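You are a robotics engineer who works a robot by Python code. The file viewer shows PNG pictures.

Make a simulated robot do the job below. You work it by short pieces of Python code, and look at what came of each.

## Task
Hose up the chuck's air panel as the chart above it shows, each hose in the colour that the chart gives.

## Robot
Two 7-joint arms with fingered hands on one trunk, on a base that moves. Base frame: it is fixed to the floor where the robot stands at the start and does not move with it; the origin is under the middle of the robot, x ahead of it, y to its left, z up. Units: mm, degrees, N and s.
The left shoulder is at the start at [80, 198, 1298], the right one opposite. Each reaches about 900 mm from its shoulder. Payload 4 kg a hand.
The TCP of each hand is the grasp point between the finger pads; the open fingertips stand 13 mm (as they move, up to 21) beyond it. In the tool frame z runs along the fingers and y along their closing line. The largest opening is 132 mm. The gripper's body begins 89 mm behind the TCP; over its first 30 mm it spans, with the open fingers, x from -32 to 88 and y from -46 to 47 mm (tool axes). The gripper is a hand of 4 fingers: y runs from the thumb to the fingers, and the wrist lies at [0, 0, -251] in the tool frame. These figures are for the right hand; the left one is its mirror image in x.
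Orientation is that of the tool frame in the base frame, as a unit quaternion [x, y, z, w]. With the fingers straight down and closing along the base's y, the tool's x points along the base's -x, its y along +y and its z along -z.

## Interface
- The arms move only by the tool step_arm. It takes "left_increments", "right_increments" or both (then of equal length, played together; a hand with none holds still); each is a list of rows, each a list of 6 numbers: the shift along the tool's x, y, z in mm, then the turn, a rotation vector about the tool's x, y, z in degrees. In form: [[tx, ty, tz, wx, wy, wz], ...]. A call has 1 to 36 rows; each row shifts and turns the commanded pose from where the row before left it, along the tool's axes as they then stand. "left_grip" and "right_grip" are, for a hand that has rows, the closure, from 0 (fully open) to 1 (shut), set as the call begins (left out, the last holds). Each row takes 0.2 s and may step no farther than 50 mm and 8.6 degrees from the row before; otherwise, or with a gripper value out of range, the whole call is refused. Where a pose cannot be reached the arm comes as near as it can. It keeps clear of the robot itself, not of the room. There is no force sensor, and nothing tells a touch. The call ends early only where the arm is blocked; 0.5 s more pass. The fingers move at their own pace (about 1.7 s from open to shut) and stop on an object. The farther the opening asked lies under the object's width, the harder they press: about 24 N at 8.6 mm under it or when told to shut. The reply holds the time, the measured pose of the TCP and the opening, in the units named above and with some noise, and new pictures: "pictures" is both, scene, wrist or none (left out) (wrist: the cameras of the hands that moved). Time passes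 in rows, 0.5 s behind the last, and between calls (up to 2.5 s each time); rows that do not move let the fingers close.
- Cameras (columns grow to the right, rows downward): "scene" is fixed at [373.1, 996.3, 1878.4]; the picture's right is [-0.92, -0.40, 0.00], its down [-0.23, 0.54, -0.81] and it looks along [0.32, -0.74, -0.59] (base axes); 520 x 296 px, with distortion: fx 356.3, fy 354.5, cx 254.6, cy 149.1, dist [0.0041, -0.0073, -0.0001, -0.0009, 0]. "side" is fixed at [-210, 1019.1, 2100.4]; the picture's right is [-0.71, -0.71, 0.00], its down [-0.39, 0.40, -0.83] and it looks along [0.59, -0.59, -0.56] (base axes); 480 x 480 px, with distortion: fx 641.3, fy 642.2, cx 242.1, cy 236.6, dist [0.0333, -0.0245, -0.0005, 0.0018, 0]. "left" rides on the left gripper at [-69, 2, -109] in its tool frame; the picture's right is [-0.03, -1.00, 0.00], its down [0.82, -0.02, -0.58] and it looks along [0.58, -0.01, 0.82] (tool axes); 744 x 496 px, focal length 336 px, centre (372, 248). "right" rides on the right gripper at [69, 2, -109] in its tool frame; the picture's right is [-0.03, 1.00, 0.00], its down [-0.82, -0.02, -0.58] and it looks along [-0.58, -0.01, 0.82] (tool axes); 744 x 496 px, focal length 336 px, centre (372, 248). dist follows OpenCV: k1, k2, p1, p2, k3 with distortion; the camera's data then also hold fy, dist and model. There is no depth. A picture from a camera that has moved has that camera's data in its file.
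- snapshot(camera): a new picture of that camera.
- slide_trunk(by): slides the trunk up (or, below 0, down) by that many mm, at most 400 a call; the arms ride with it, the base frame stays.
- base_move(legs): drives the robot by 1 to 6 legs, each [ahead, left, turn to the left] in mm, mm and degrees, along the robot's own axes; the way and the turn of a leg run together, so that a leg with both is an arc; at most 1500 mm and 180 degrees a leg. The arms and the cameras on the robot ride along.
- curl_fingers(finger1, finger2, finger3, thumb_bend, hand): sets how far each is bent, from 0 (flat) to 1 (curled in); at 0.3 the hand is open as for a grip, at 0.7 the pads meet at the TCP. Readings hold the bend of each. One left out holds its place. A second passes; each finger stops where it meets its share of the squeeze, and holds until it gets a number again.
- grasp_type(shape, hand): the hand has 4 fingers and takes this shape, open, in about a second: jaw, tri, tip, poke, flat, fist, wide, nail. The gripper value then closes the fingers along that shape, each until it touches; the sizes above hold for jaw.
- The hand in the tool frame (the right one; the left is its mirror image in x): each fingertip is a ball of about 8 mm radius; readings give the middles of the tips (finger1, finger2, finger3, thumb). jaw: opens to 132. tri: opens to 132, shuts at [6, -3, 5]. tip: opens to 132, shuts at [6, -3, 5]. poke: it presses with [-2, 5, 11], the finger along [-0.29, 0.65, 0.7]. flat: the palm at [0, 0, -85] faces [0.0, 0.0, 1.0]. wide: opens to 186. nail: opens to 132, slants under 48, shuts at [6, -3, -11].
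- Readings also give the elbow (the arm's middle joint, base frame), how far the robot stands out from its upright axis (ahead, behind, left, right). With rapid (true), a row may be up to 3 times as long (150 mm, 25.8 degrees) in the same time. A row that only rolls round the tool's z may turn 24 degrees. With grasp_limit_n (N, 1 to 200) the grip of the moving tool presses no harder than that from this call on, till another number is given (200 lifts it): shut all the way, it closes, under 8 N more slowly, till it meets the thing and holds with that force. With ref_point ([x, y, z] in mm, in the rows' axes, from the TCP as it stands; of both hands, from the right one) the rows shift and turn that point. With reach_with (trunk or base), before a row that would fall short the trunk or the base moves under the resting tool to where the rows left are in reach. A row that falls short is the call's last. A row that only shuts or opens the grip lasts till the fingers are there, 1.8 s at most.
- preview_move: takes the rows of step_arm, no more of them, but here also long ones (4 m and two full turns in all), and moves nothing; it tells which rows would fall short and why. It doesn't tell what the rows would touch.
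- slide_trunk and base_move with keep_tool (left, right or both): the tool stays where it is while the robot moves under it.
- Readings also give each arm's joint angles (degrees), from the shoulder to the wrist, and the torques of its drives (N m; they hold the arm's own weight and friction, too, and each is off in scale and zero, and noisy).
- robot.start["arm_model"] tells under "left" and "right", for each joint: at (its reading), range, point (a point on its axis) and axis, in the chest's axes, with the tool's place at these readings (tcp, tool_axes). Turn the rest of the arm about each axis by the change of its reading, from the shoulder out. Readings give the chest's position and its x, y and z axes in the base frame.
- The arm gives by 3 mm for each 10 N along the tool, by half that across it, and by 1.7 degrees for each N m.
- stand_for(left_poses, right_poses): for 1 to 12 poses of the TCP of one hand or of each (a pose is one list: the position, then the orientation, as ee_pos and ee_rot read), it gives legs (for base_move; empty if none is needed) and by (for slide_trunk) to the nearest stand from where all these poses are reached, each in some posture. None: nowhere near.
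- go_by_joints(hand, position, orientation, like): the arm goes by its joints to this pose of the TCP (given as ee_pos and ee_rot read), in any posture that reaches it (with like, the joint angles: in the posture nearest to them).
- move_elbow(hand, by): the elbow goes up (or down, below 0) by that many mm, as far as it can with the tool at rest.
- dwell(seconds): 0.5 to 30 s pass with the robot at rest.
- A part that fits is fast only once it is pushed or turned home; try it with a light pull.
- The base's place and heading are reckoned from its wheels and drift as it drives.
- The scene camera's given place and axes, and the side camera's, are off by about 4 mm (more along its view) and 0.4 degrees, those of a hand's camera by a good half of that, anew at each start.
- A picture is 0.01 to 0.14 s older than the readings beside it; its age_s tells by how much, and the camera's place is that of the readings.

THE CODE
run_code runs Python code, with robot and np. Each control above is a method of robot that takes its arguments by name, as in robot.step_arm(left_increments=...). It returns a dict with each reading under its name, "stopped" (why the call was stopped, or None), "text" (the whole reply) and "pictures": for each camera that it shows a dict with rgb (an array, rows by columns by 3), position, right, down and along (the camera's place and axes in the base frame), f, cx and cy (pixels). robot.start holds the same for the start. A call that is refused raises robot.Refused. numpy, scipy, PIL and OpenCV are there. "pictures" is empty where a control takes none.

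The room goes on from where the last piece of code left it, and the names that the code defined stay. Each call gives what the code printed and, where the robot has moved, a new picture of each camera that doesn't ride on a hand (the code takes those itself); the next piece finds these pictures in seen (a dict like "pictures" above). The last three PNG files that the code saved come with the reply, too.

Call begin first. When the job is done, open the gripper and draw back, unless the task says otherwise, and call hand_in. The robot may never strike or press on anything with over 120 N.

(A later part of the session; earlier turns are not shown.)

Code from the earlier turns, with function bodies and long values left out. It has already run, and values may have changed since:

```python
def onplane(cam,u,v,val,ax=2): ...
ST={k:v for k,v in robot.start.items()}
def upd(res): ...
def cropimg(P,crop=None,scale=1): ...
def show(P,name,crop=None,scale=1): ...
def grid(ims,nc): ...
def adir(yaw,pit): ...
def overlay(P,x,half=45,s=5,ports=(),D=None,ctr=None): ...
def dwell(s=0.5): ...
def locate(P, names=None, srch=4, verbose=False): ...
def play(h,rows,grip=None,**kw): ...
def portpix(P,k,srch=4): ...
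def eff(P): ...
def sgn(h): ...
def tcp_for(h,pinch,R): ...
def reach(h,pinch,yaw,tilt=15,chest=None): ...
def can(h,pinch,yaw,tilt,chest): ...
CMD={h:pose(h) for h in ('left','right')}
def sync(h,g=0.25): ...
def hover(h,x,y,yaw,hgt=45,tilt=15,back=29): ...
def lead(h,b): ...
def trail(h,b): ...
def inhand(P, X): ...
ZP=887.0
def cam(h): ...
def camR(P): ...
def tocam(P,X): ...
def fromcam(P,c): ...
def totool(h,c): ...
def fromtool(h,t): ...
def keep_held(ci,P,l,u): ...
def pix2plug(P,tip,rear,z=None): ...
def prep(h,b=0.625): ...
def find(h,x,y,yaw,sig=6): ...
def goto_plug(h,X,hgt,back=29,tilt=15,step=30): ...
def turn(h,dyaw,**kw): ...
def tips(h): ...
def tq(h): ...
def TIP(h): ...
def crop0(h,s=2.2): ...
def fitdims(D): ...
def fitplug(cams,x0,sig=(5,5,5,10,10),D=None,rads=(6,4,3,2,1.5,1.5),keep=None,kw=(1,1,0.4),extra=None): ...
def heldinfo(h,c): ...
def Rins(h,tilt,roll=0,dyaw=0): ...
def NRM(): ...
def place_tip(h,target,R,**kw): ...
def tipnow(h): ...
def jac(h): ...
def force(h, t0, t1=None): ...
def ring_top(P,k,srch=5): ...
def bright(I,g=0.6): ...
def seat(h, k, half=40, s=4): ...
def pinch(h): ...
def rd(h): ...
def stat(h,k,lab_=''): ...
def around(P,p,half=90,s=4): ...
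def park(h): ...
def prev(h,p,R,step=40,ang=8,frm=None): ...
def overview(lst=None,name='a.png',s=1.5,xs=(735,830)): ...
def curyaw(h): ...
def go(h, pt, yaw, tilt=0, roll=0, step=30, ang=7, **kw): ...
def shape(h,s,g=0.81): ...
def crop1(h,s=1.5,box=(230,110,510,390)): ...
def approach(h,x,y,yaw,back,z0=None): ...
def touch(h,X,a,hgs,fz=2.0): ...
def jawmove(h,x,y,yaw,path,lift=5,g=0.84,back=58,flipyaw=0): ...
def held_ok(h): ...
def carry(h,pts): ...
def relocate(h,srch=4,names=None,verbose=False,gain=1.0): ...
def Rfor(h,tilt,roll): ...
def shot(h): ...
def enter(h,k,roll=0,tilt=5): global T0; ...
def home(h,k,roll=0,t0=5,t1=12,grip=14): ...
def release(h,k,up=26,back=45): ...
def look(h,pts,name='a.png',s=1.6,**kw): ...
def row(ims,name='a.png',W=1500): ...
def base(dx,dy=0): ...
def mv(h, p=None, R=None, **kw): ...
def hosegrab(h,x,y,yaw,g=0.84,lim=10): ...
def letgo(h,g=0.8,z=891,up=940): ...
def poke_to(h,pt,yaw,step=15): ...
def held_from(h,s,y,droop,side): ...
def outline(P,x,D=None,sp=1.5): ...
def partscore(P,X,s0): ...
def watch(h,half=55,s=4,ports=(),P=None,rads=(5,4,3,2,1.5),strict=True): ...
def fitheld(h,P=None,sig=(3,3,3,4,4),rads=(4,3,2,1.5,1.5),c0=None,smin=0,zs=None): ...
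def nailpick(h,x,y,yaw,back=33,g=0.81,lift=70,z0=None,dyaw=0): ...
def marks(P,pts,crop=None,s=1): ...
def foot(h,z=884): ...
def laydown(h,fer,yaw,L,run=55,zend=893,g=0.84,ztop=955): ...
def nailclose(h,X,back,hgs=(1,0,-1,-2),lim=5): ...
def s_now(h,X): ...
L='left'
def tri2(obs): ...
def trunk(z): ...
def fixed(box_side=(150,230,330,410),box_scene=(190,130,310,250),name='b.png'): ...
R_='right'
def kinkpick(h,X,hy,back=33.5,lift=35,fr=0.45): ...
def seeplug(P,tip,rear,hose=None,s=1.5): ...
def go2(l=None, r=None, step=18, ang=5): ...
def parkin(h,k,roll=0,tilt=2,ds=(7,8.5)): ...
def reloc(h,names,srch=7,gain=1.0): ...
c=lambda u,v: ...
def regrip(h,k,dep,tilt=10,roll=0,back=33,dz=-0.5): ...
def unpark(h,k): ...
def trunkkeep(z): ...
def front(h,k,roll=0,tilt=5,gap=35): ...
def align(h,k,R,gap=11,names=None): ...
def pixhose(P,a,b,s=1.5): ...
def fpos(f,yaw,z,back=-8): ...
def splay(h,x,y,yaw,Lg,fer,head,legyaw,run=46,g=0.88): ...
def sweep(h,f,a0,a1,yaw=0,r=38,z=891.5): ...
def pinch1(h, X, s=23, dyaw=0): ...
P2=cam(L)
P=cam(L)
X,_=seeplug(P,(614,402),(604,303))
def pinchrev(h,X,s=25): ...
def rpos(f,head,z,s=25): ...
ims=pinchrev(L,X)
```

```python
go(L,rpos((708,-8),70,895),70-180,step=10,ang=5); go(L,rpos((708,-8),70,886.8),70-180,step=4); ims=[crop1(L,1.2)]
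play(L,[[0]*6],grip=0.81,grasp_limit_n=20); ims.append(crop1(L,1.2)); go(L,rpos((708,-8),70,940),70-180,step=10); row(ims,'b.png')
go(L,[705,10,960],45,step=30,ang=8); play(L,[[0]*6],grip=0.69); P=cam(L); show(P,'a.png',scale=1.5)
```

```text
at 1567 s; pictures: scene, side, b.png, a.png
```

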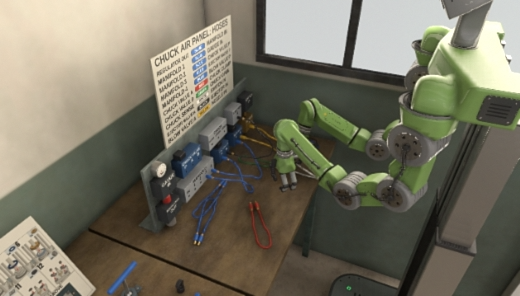

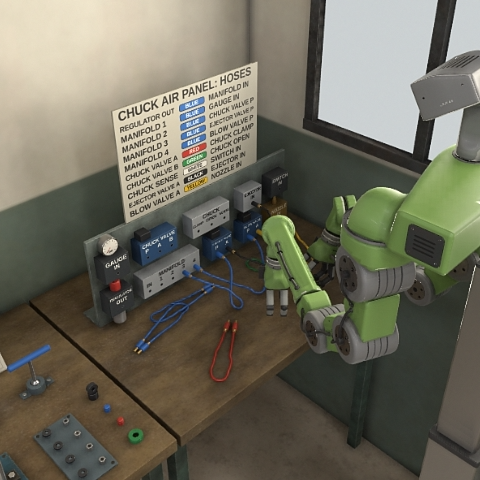

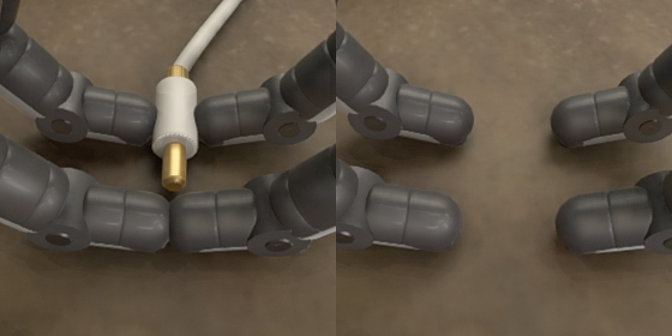

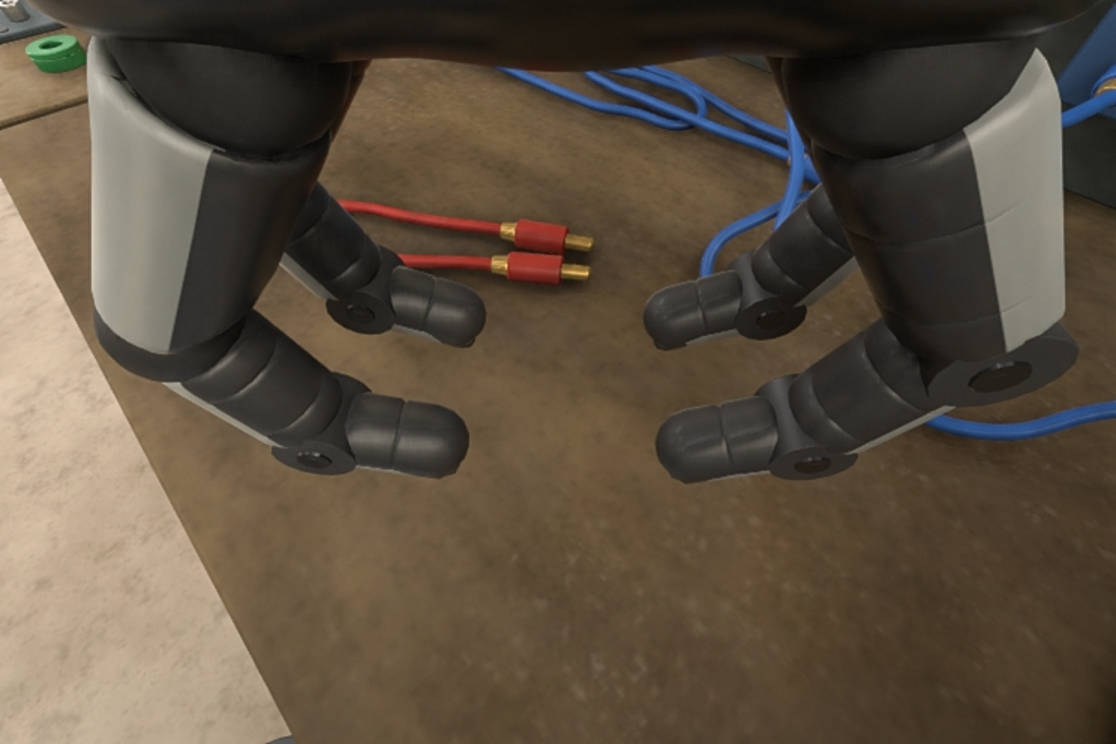

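```python
go(L,[660,10,1000],-70,step=30,ang=8); P2=cam(L); P=cam(R_); row([cropimg(P,None,1.3),cropimg(P2,None,1.3)],'a.png',W=1930); held_ok(R_)
```

```text
at 1571 s; pictures: scene, side, a.png
```

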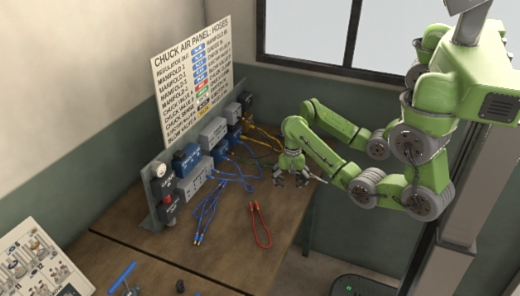

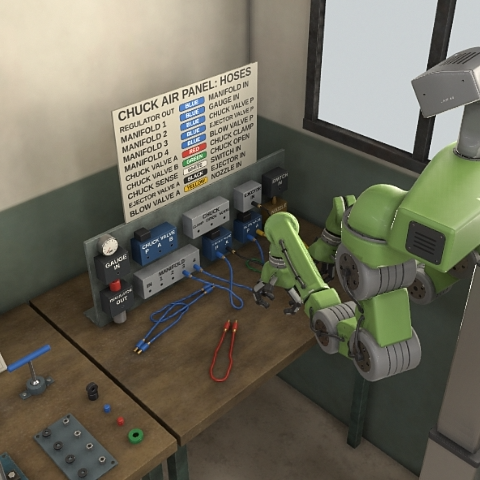

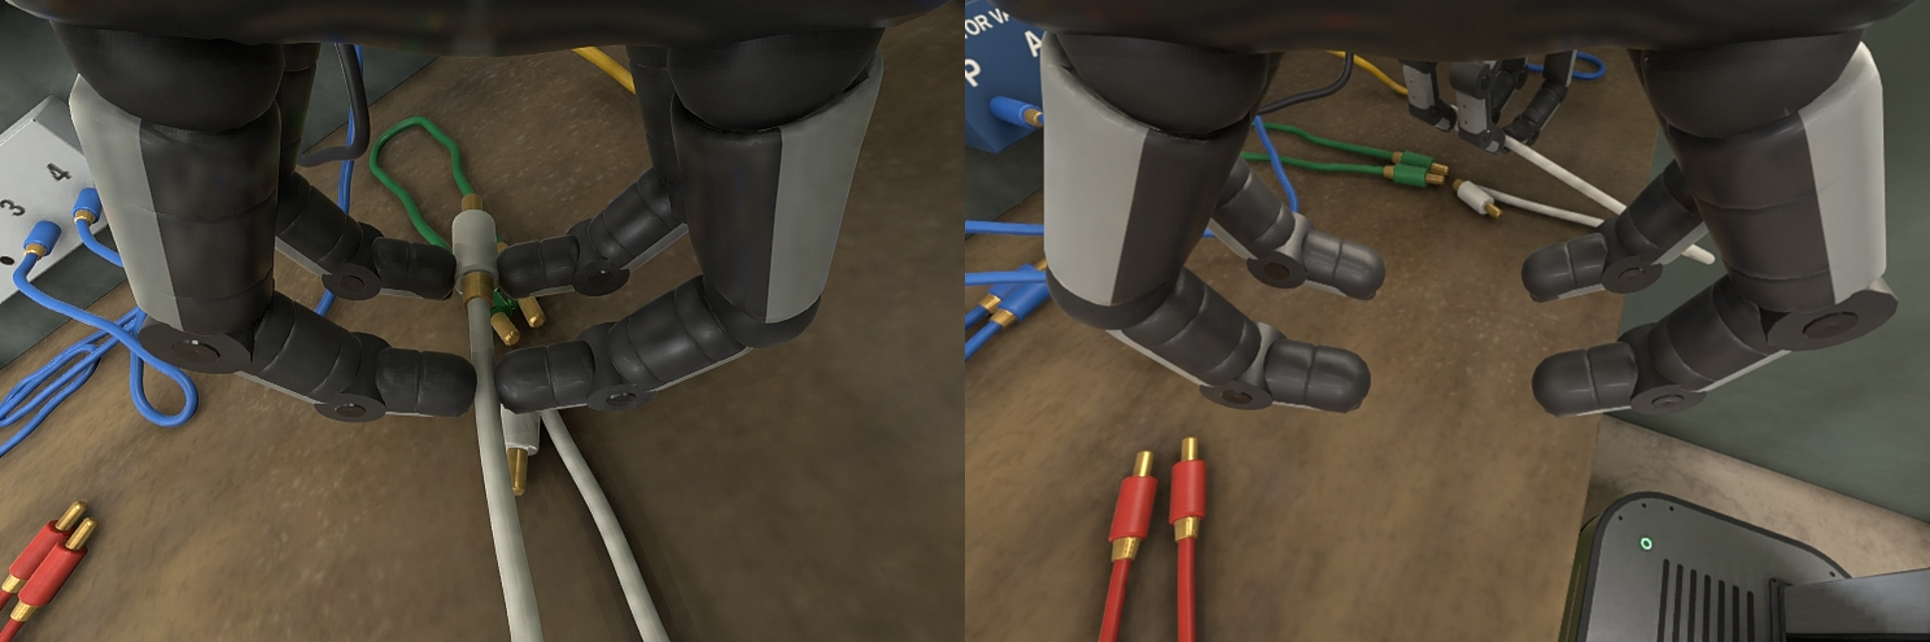

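```python
go(L,[720,250,1010],-80,tilt=20,step=35)
go(R_,[728,-175,1000],-5,step=10,ang=4); go(R_,[740,-150,1075],5,step=12,ang=4); held_ok(R_)
ims=[cropimg(cam(L),(220,40,520,340),1.4),cropimg(cam(R_),(120,0,620,496),420/496)]
go(R_,[750,-110,1075],10,step=12); dwell(0.5); ims+=[cropimg(cam(L),(220,40,520,340),1.4),cropimg(cam(R_),(120,0,620,496),420/496)]
row(ims,W=1700); S,C=fixed((190,210,370,390),(220,110,340,230))
```

```text
at 1581 s; pictures: scene, side, a.png, b.png
```

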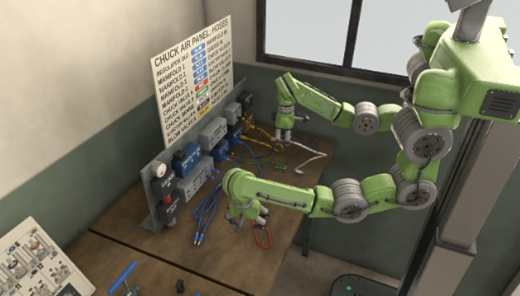

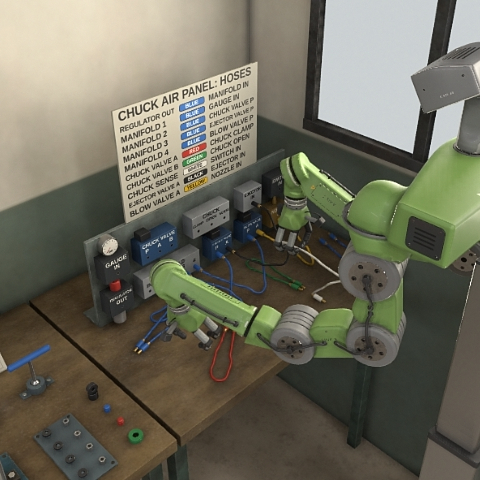

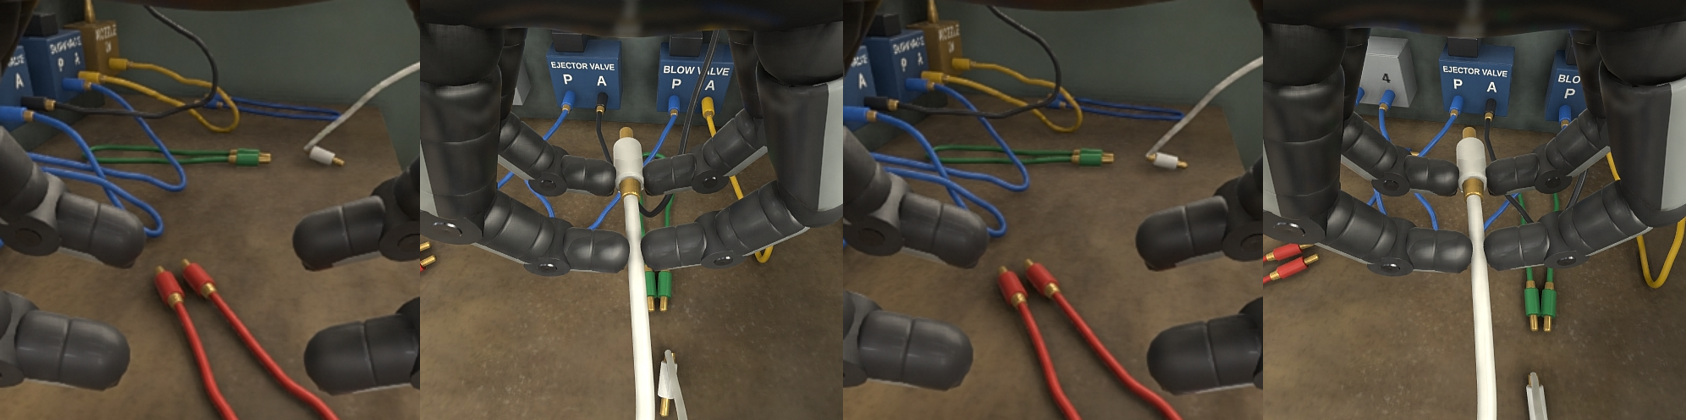

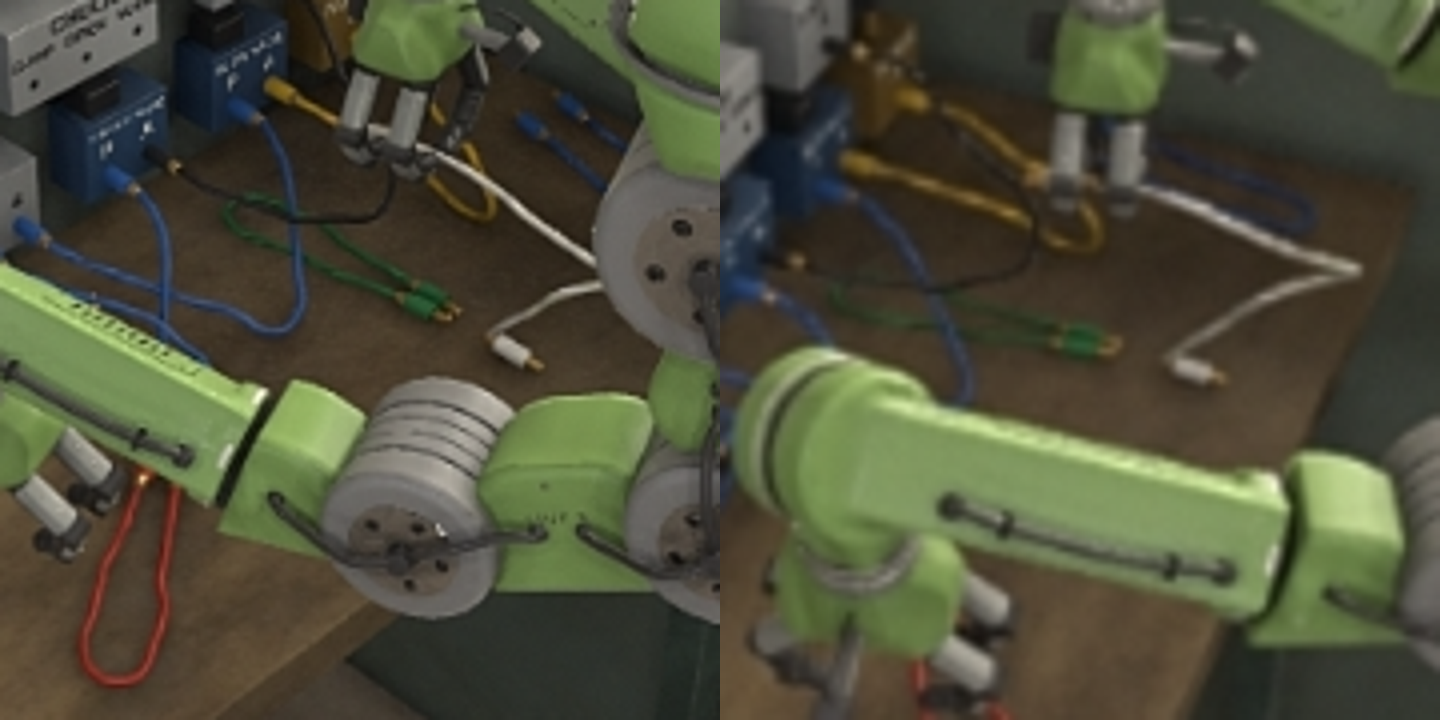

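```python
print(ST['chest position'])
view=lambda:[cropimg(cam(L),(260,20,560,320),1.4)]
go(R_,[770,-40,1135],5,tilt=5,step=12); dwell(0.5); ims=view()
go(R_,[800,-10,1150],5,tilt=5,step=12); dwell(1); ims+=view()
row(ims); held_ok(R_); S,C=fixed((190,210,370,390),(220,110,340,230))
```

```text
[215.0, -19.5, 1405.9]
at 1586 s; pictures: scene, side, a.png, b.png
```

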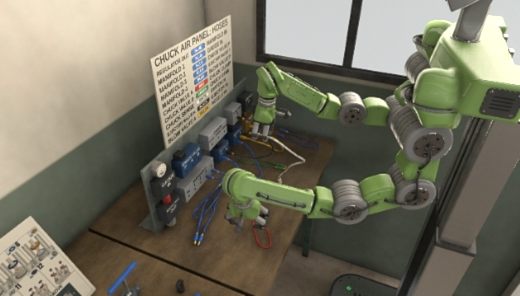

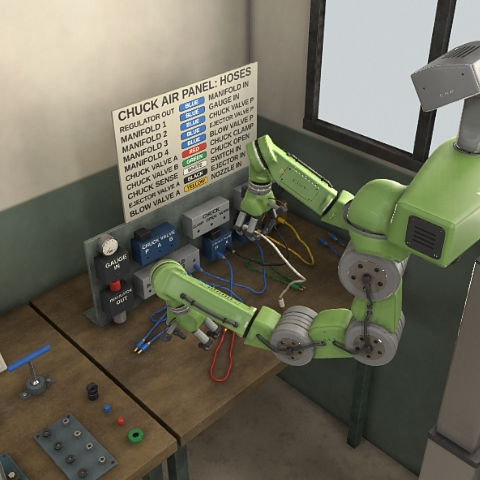

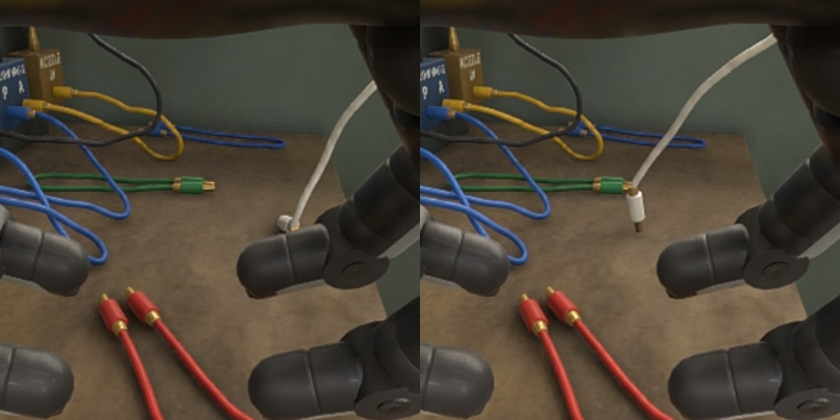

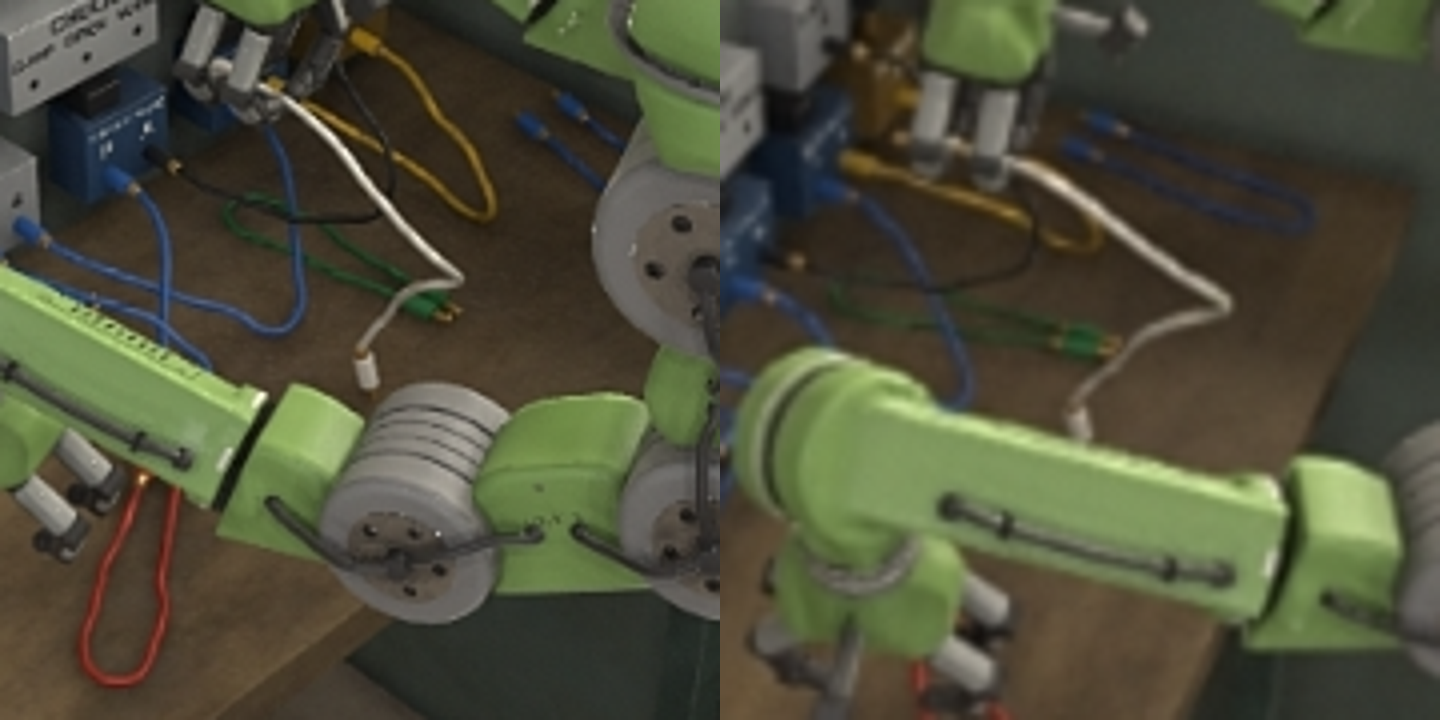

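```python
go(R_,[800,-10,1175],5,tilt=5,step=12); go(R_,[850,-75,1175],10,tilt=5,step=10); dwell(1.5); ims=view()
for w in [(850,-75,1150,10),(815,-40,1100,15),(775,-15,1020,22),(740,-10,945,25),(728,-15,910,25)]:
    go(R_,w[:3],w[3],step=10,ang=4); ims+=view()
grid(ims,3).save('a.png'); held_ok(R_); show(cam(R_),'b.png',scale=1.5)
```

```text
at 1601 s; pictures: scene, side, a.png, b.png
```

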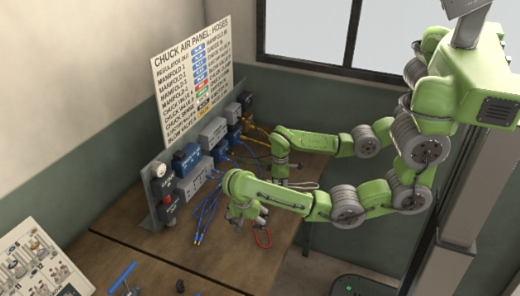

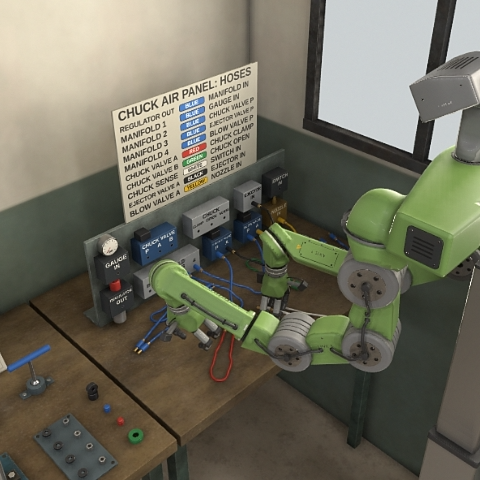

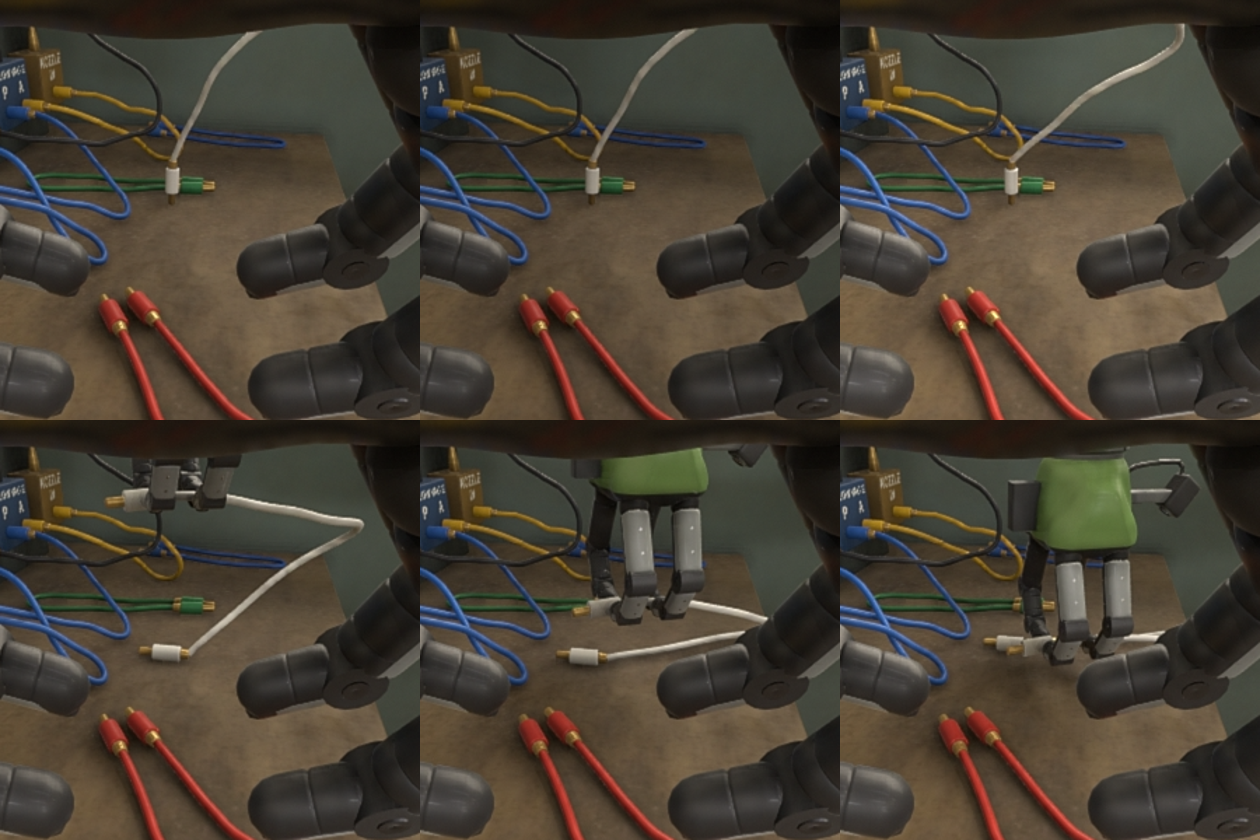

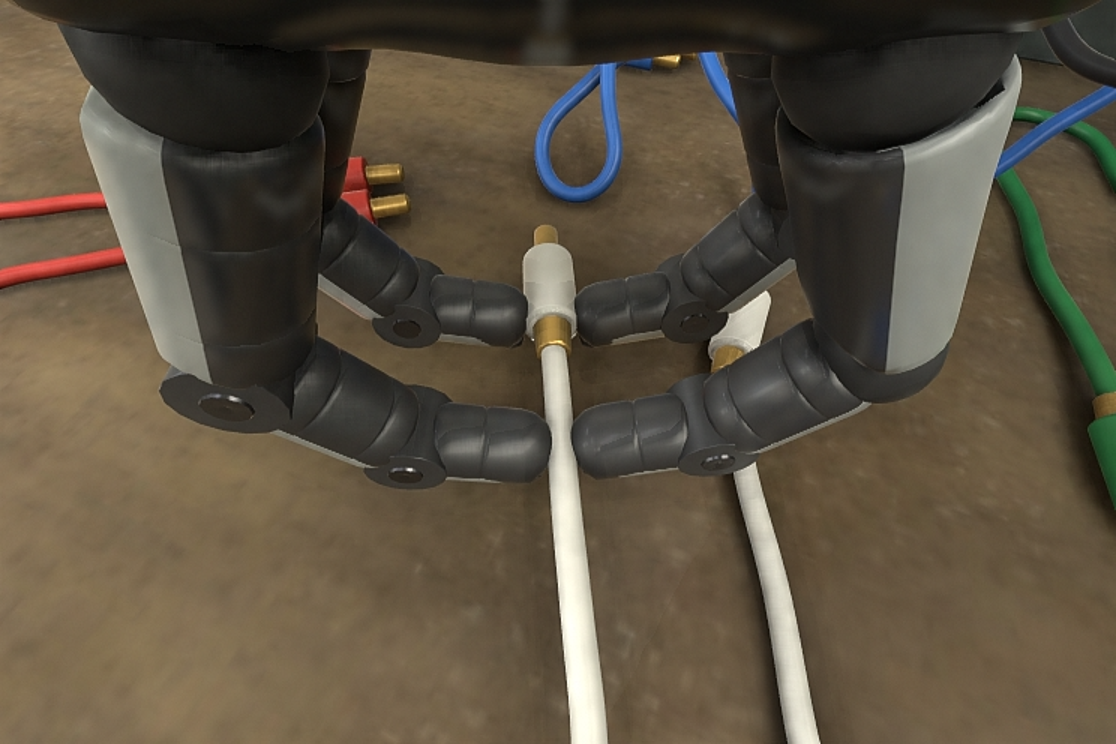

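```python
go(R_,[720,-2,900],28,step=6); go(R_,[720,-2,886.3],28,step=4); ims=[cropimg(cam(R_),(150,80,600,496),1)]
play(R_,[[0]*6],grip=0.81,grasp_limit_n=20); ims.append(cropimg(cam(R_),(150,80,600,496),1)); go(R_,[720,-2,905],28,step=4); ims.append(cropimg(cam(R_),(150,80,600,496),1)); go(R_,[715,-10,960],28,step=12); row(ims,'b.png')
go(R_,[700,-260,1020],0,step=35)
go(L,[710,100,1000],20,step=35,ang=8); shape(L,'nail',0.81); go(L,[705,-30,955],20,step=30); P=cam(L); show(P,'a.png',scale=1.5)
```

```text
at 1617 s; pictures: scene, side, b.png, a.png
```

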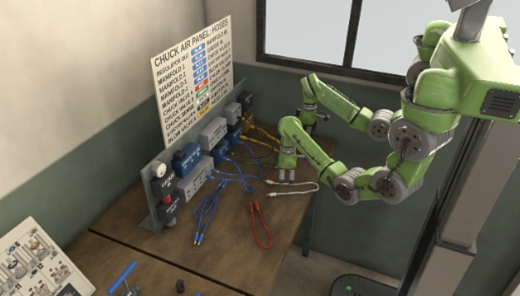

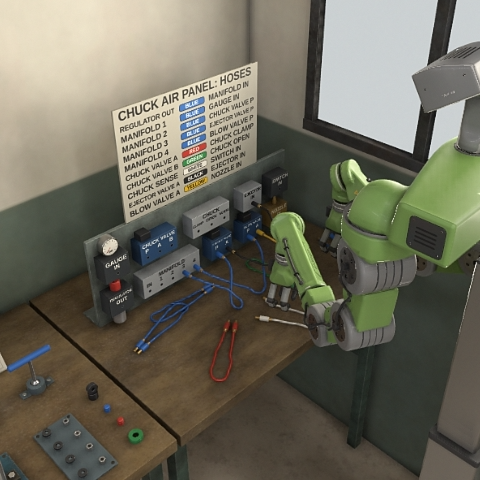

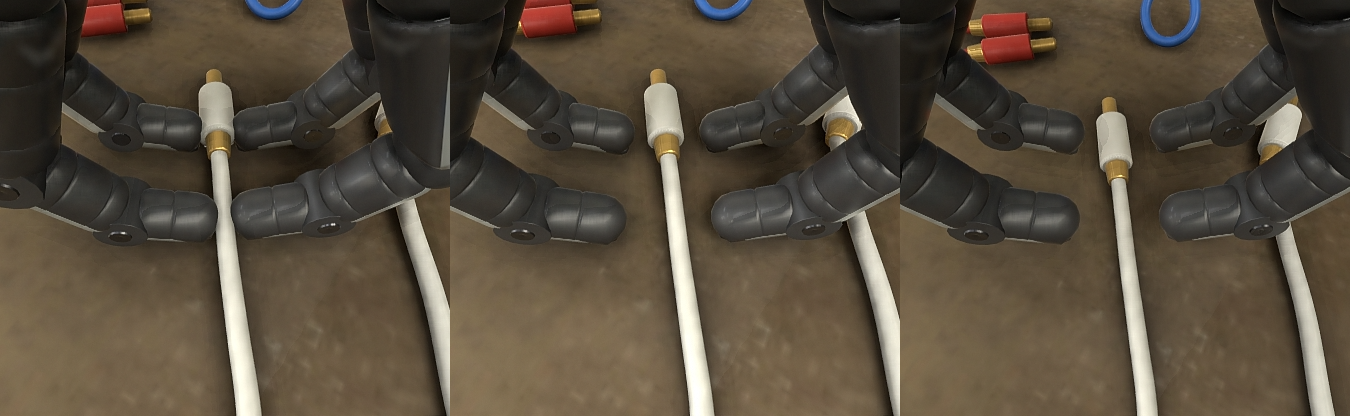

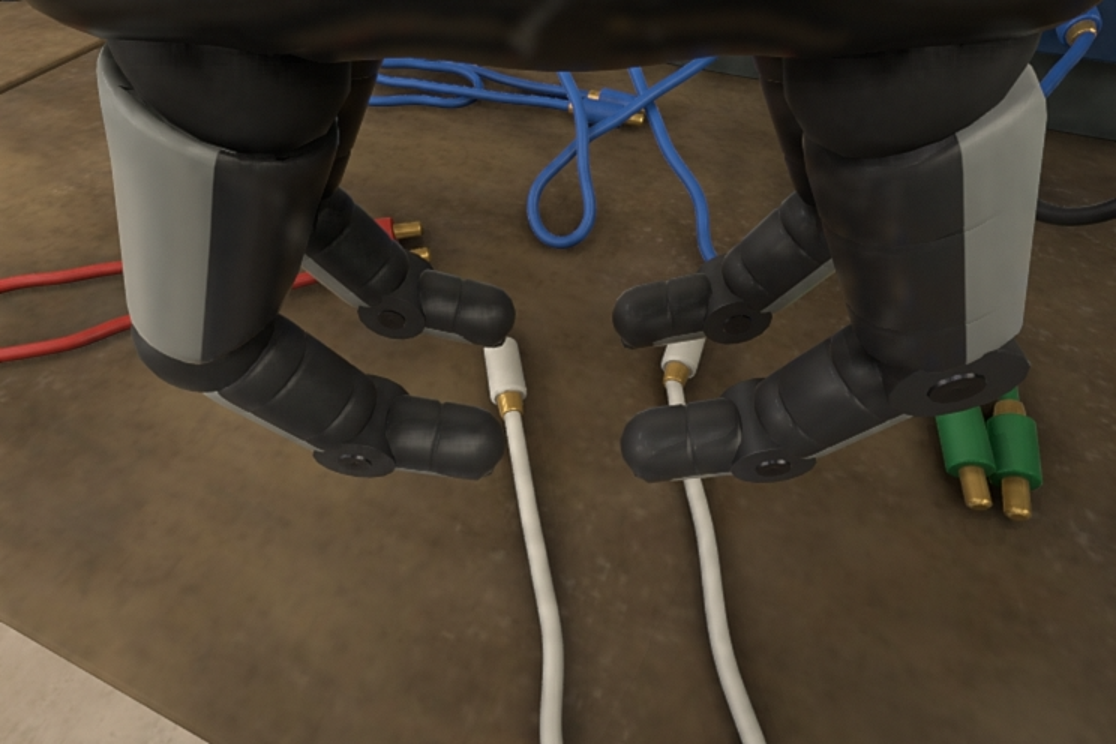

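```python
Xl,hl=seeplug(P,(497,320),(513,412),(525,490)); Xr,hr=seeplug(P,(695,308),(673,383),(690,470))
ims=nailpick(L,Xl[0],Xl[1],Xl[3],back=34,lift=30); row(ims,'b.png')
p=pinch(L); print(p)
go(L,[p[0]-25,p[1]+50,922],42,roll=-25,step=8,ang=4); held_ok(L)
play(R_,[[0]*6],grip=0.75); go(R_,[715,-110,965],10,step=25); P=cam(R_); show(P,'a.png',scale=1.5)
```

```text
plug [748.03  17.65 887.    32.07  -0.  ] q 0.55 hose 33.12130417081335
plug [790.85 -62.4  887.01  -1.05  -0.04] q 0.37 hose 24.531966623918898
plug [749.75  17.61 887.    32.43  -0.04] q 0.84
plug [750.56  18.72 887.03  32.66  -0.05] q 0.81
down at -1 [np.float64(-1.0), np.float64(-2.7), np.float64(-5.4)]
held q 0.87 s 33.3 y -0.4 z -10.7 droop -1.2 side 1.1
held q 0.97 s 33.3 y -0.6 z -10.7 droop -1.1 side 1.5
[  8.4  13.1 -12.2 -10.1]
[721.94   0.37 916.  ]
at 1631 s; pictures: scene, side, b.png, a.png
```

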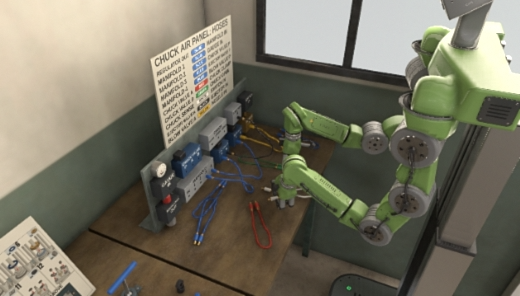

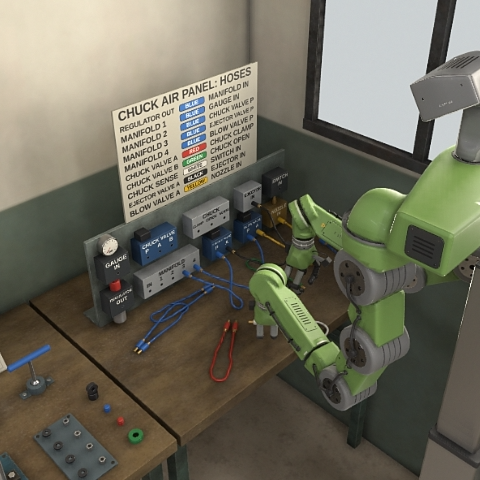

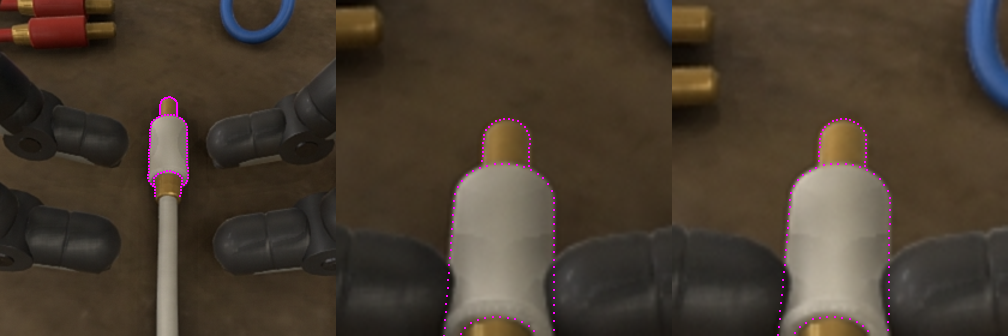

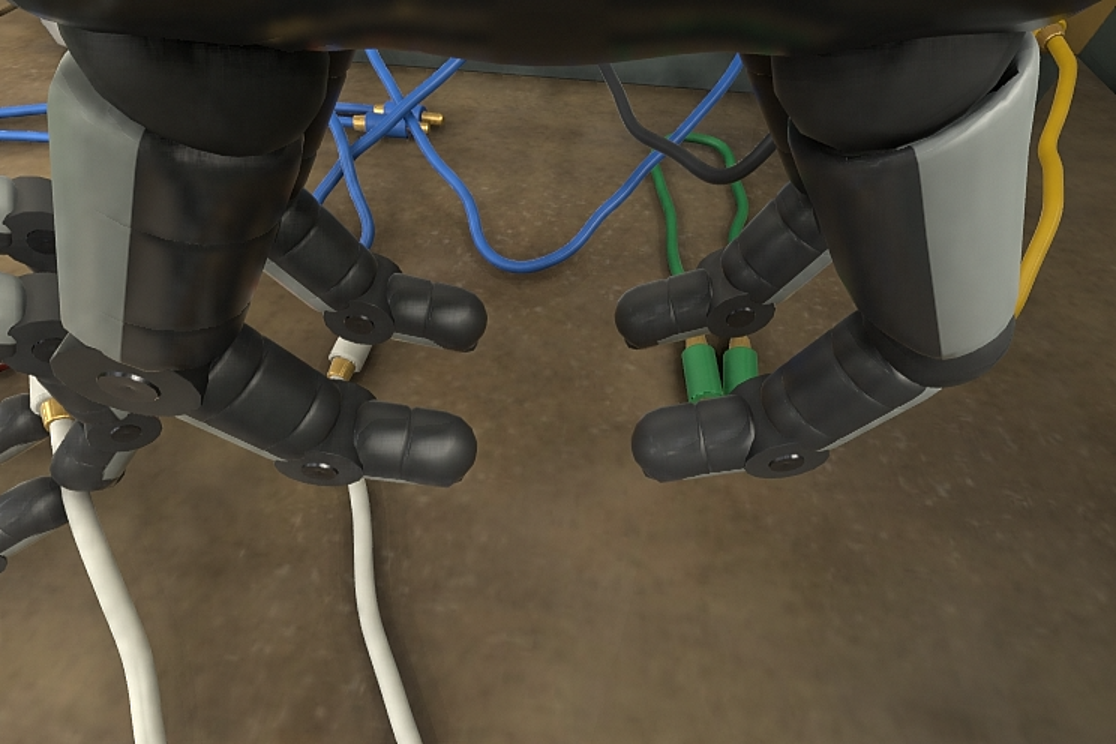

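```python
print(ST['left_elbow'],ST['left_joint angles'])
go(R_,[765,-60,990],0,step=25); P=cam(R_); PL=cam(L); row([cropimg(P,None,1.3),cropimg(PL,None,1.3)],'a.png',W=1934)
```

```text
[323.4, 171.1, 1063.2] [-11.2, -8.7, 16.1, 104.2, 158.8, 110.9, 109.6]
at 1632 s; pictures: scene, side, a.png
```

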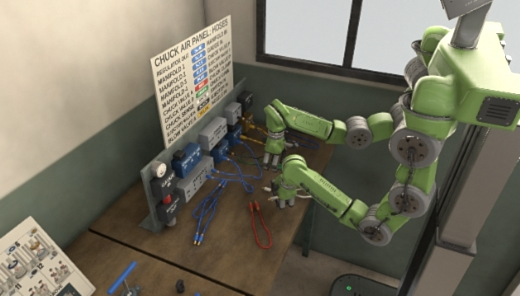

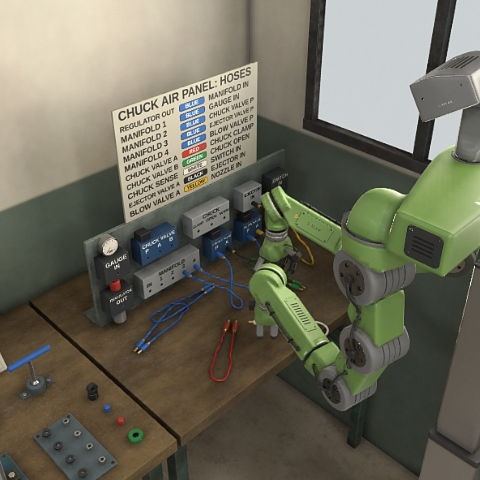

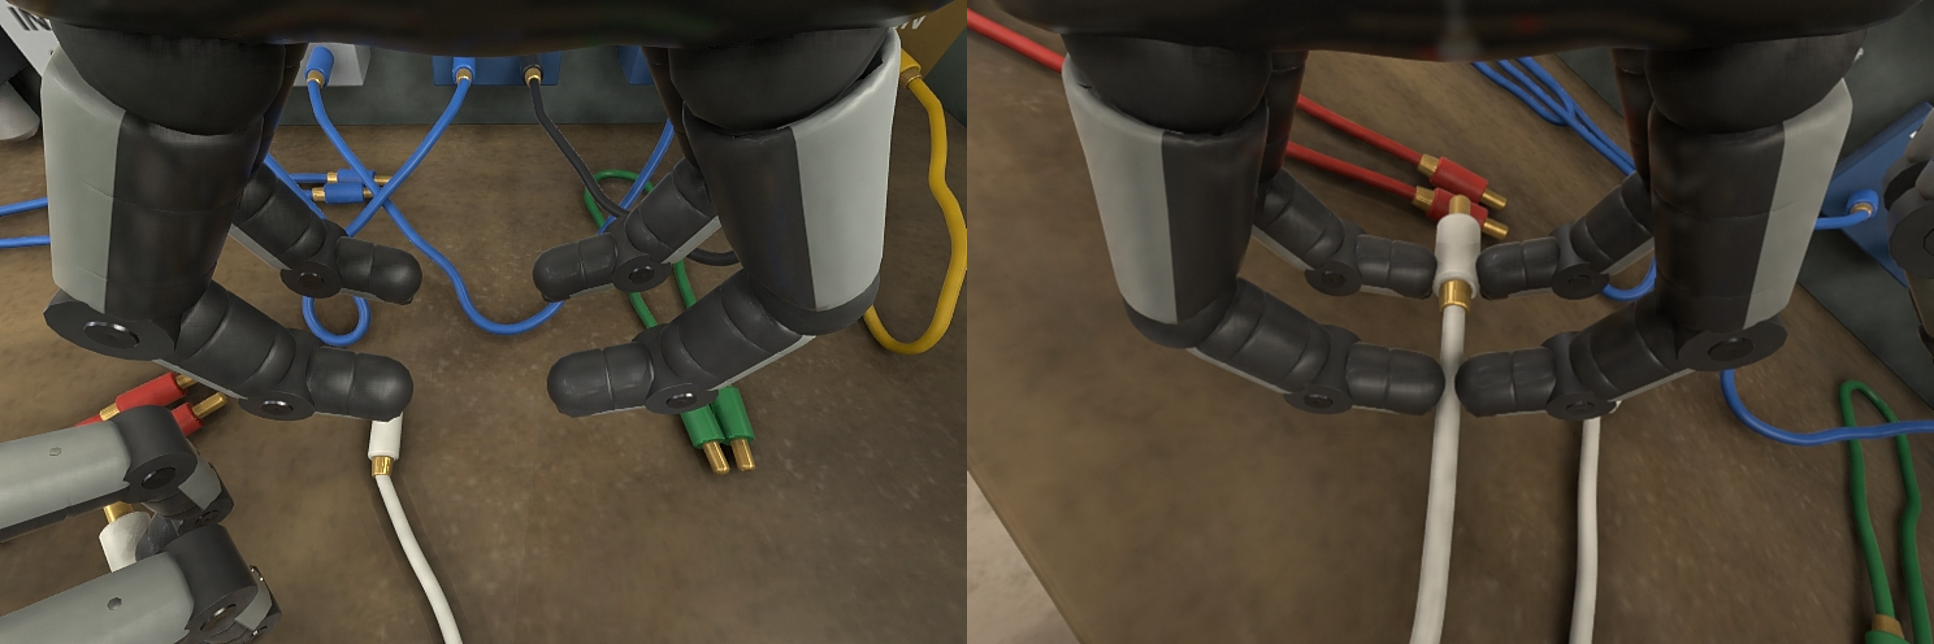

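```python
f=onplane(P,382/1.3,474/1.3,ZP); print(f)
go(R_,[760,-130,1040],90,step=30,ang=8); go(R_,[745,-90,1040],180,step=30,ang=8); upd(robot.grasp_type(shape='poke',hand=R_)); print(tips(R_))
pt=lambda a,z,r=39: np.r_[f[:2]+r*adir(a,0)[:2],z]
poke_to(R_,pt(25,1000),180); poke_to(R_,pt(25,930),180); ims=[cropimg(cam(R_),(150,40,600,456),1)]
poke_to(R_,pt(25,891.5),180,step=8); ims.append(cropimg(cam(R_),(150,40,600,456),1))
for a in (10,-5,-20,-32): poke_to(R_,pt(a,891.5),180,step=10)
ims.append(cropimg(cam(R_),(150,40,600,456),1)); row(ims); show(cam(L),'b.png')
```

```text
[737.25 -16.08 887.  ]
[[ 18.2   9.6 -28.9]
 [-17.3   8.9 -30.4]
 [-18.5 -10.  -29.8]
 [  2.    3.8   4.8]]
at 1648 s; pictures: scene, side, a.png, b.png
```

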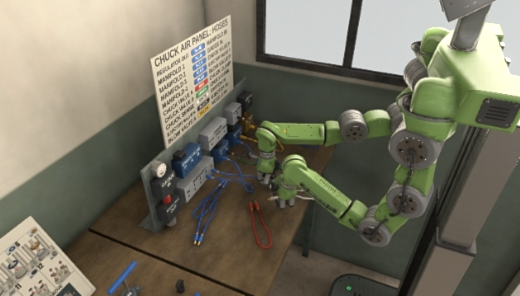

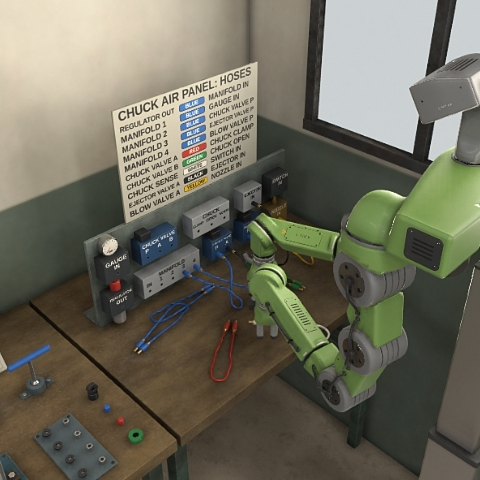

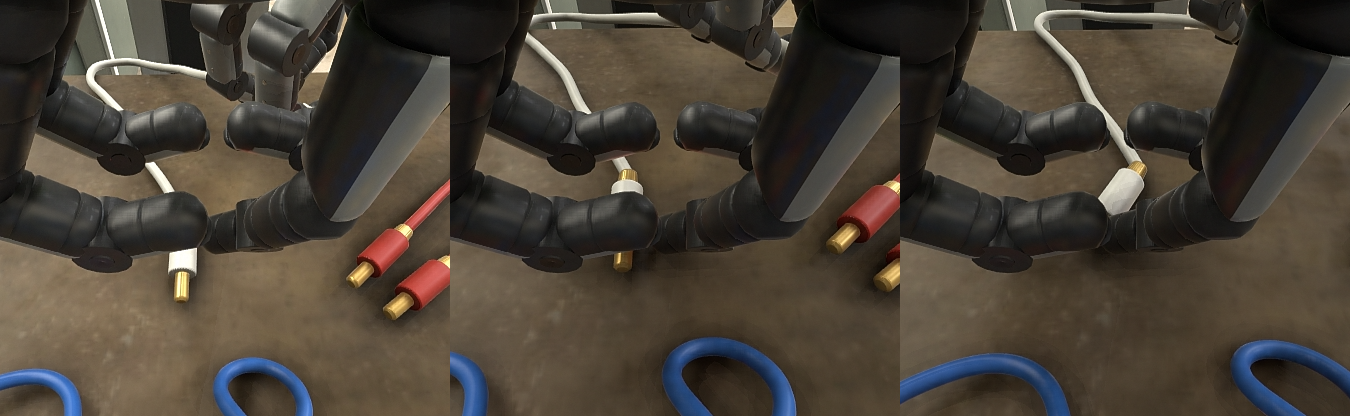

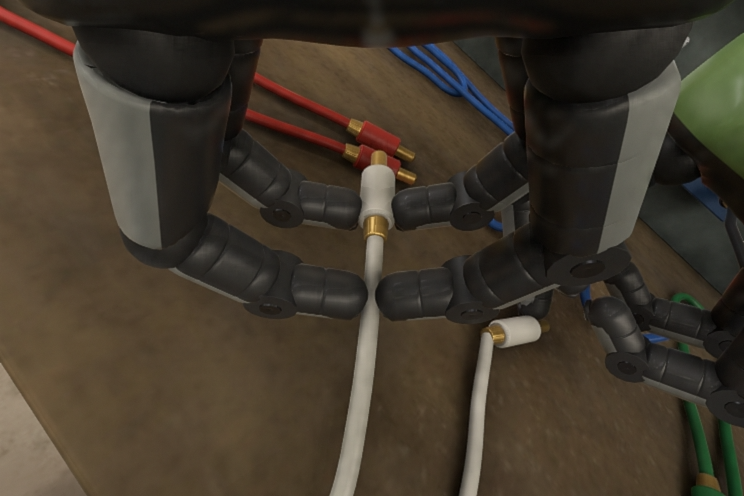

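```python
poke_to(R_,pt(-25,900),180,step=8); poke_to(R_,pt(-25,1010),180,step=15)
p=pinch(L); go(L,[p[0]-14,p[1]+38,922],44,roll=-25,step=6,ang=4); held_ok(L); PL=cam(L)
go(R_,[735,-90,1030],90,step=30,ang=8); go(R_,[725,-90,1010],0,step=30,ang=8); shape(R_,'nail',0.69); go(R_,[735,-45,970],-5,step=20); P=cam(R_); row([cropimg(P,None,1.3),cropimg(PL,None,1.3)],'a.png',W=1934); print(pinch(L))
```

```text
[682.72  88.49 922.12]
at 1665 s; pictures: scene, side, a.png
```

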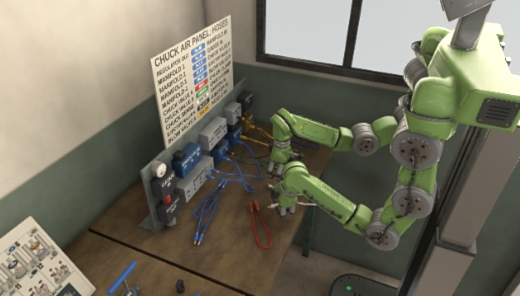

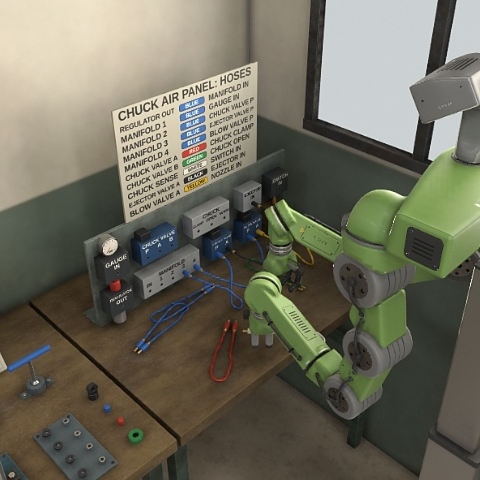

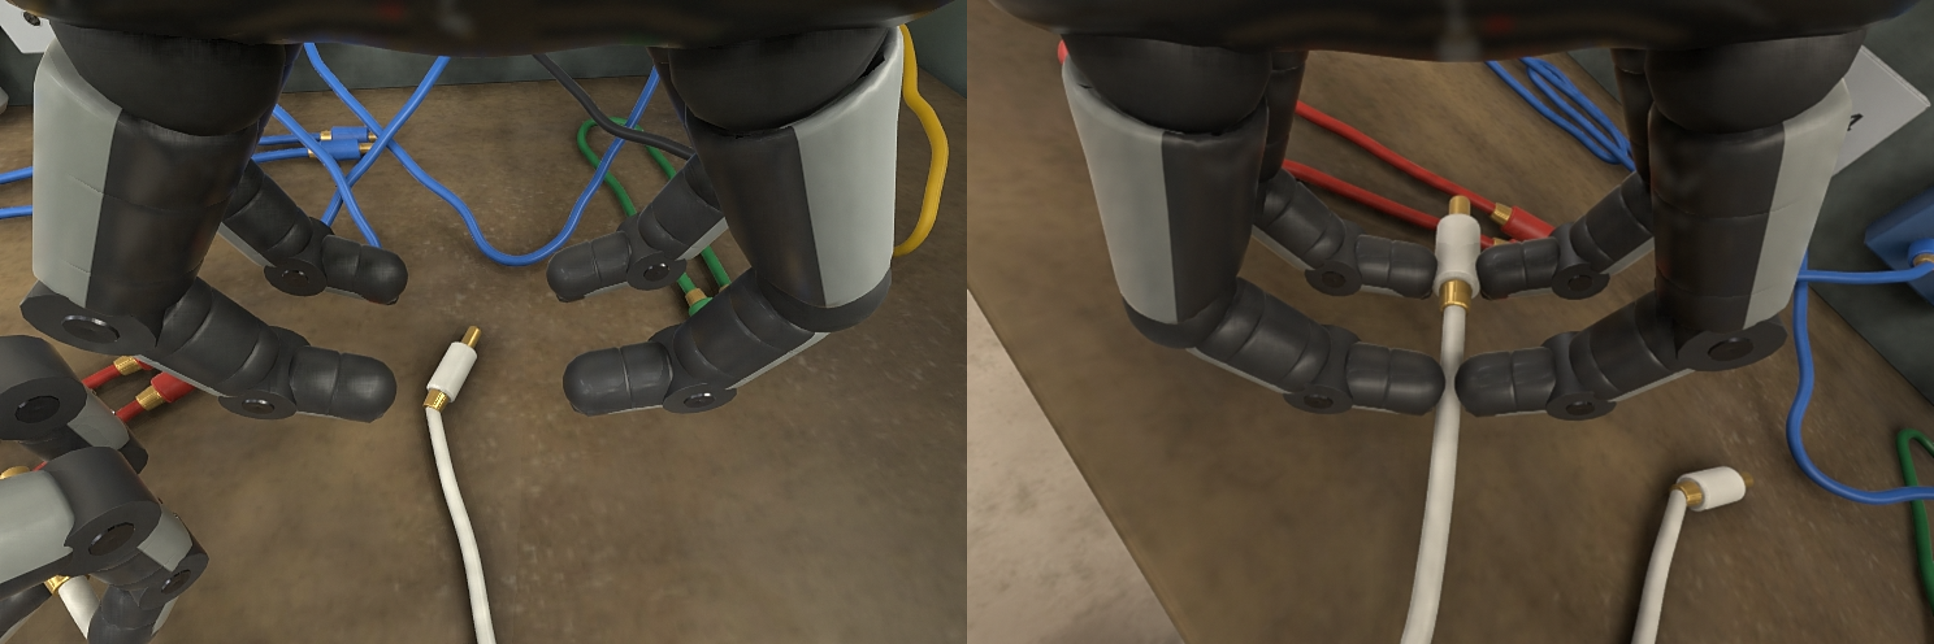

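```python
p=pinch(L); go(L,[p[0]-6,p[1]+8,924],44,roll=-27,step=6,ang=4); play(R_,[[0]*6],grip=0.72); P=cam(R_)
X,hy=seeplug(P,(475,329),(431,408),(447,475),s=1.3)
ims=kinkpick(R_,X,hy,back=34.5); row(ims); held_ok(L)
go2((720,60,1020,15),(740,-130,1020,-10)); held_ok(L); held_ok(R_); row([watch(L,56,3),watch(R_,56,3)],'b.png')
```

```text
plug [774.47 -47.73 887.   -28.52  -0.  ] q 0.17 hose 6.2364944145869705
plug [774.36 -48.22 887.   -27.79  -0.01] q 0.11 kink -35 yaw -9
Traceback (most recent call last):
  File "code189", line 3, in <module>
    ims=kinkpick(R_,X,hy,back=34.5); row(ims); held_ok(L)
  File "code133", line 7, in kinkpick
    if q<0.33: show(P,'a.png'); raise RuntimeError('plug not found')
                                ^^^^^^^^^^^^^^^^^^^^^^^^^^^^^^^^^^^^
RuntimeError: plug not found
at 1667 s; pictures: scene, side, a.png
```

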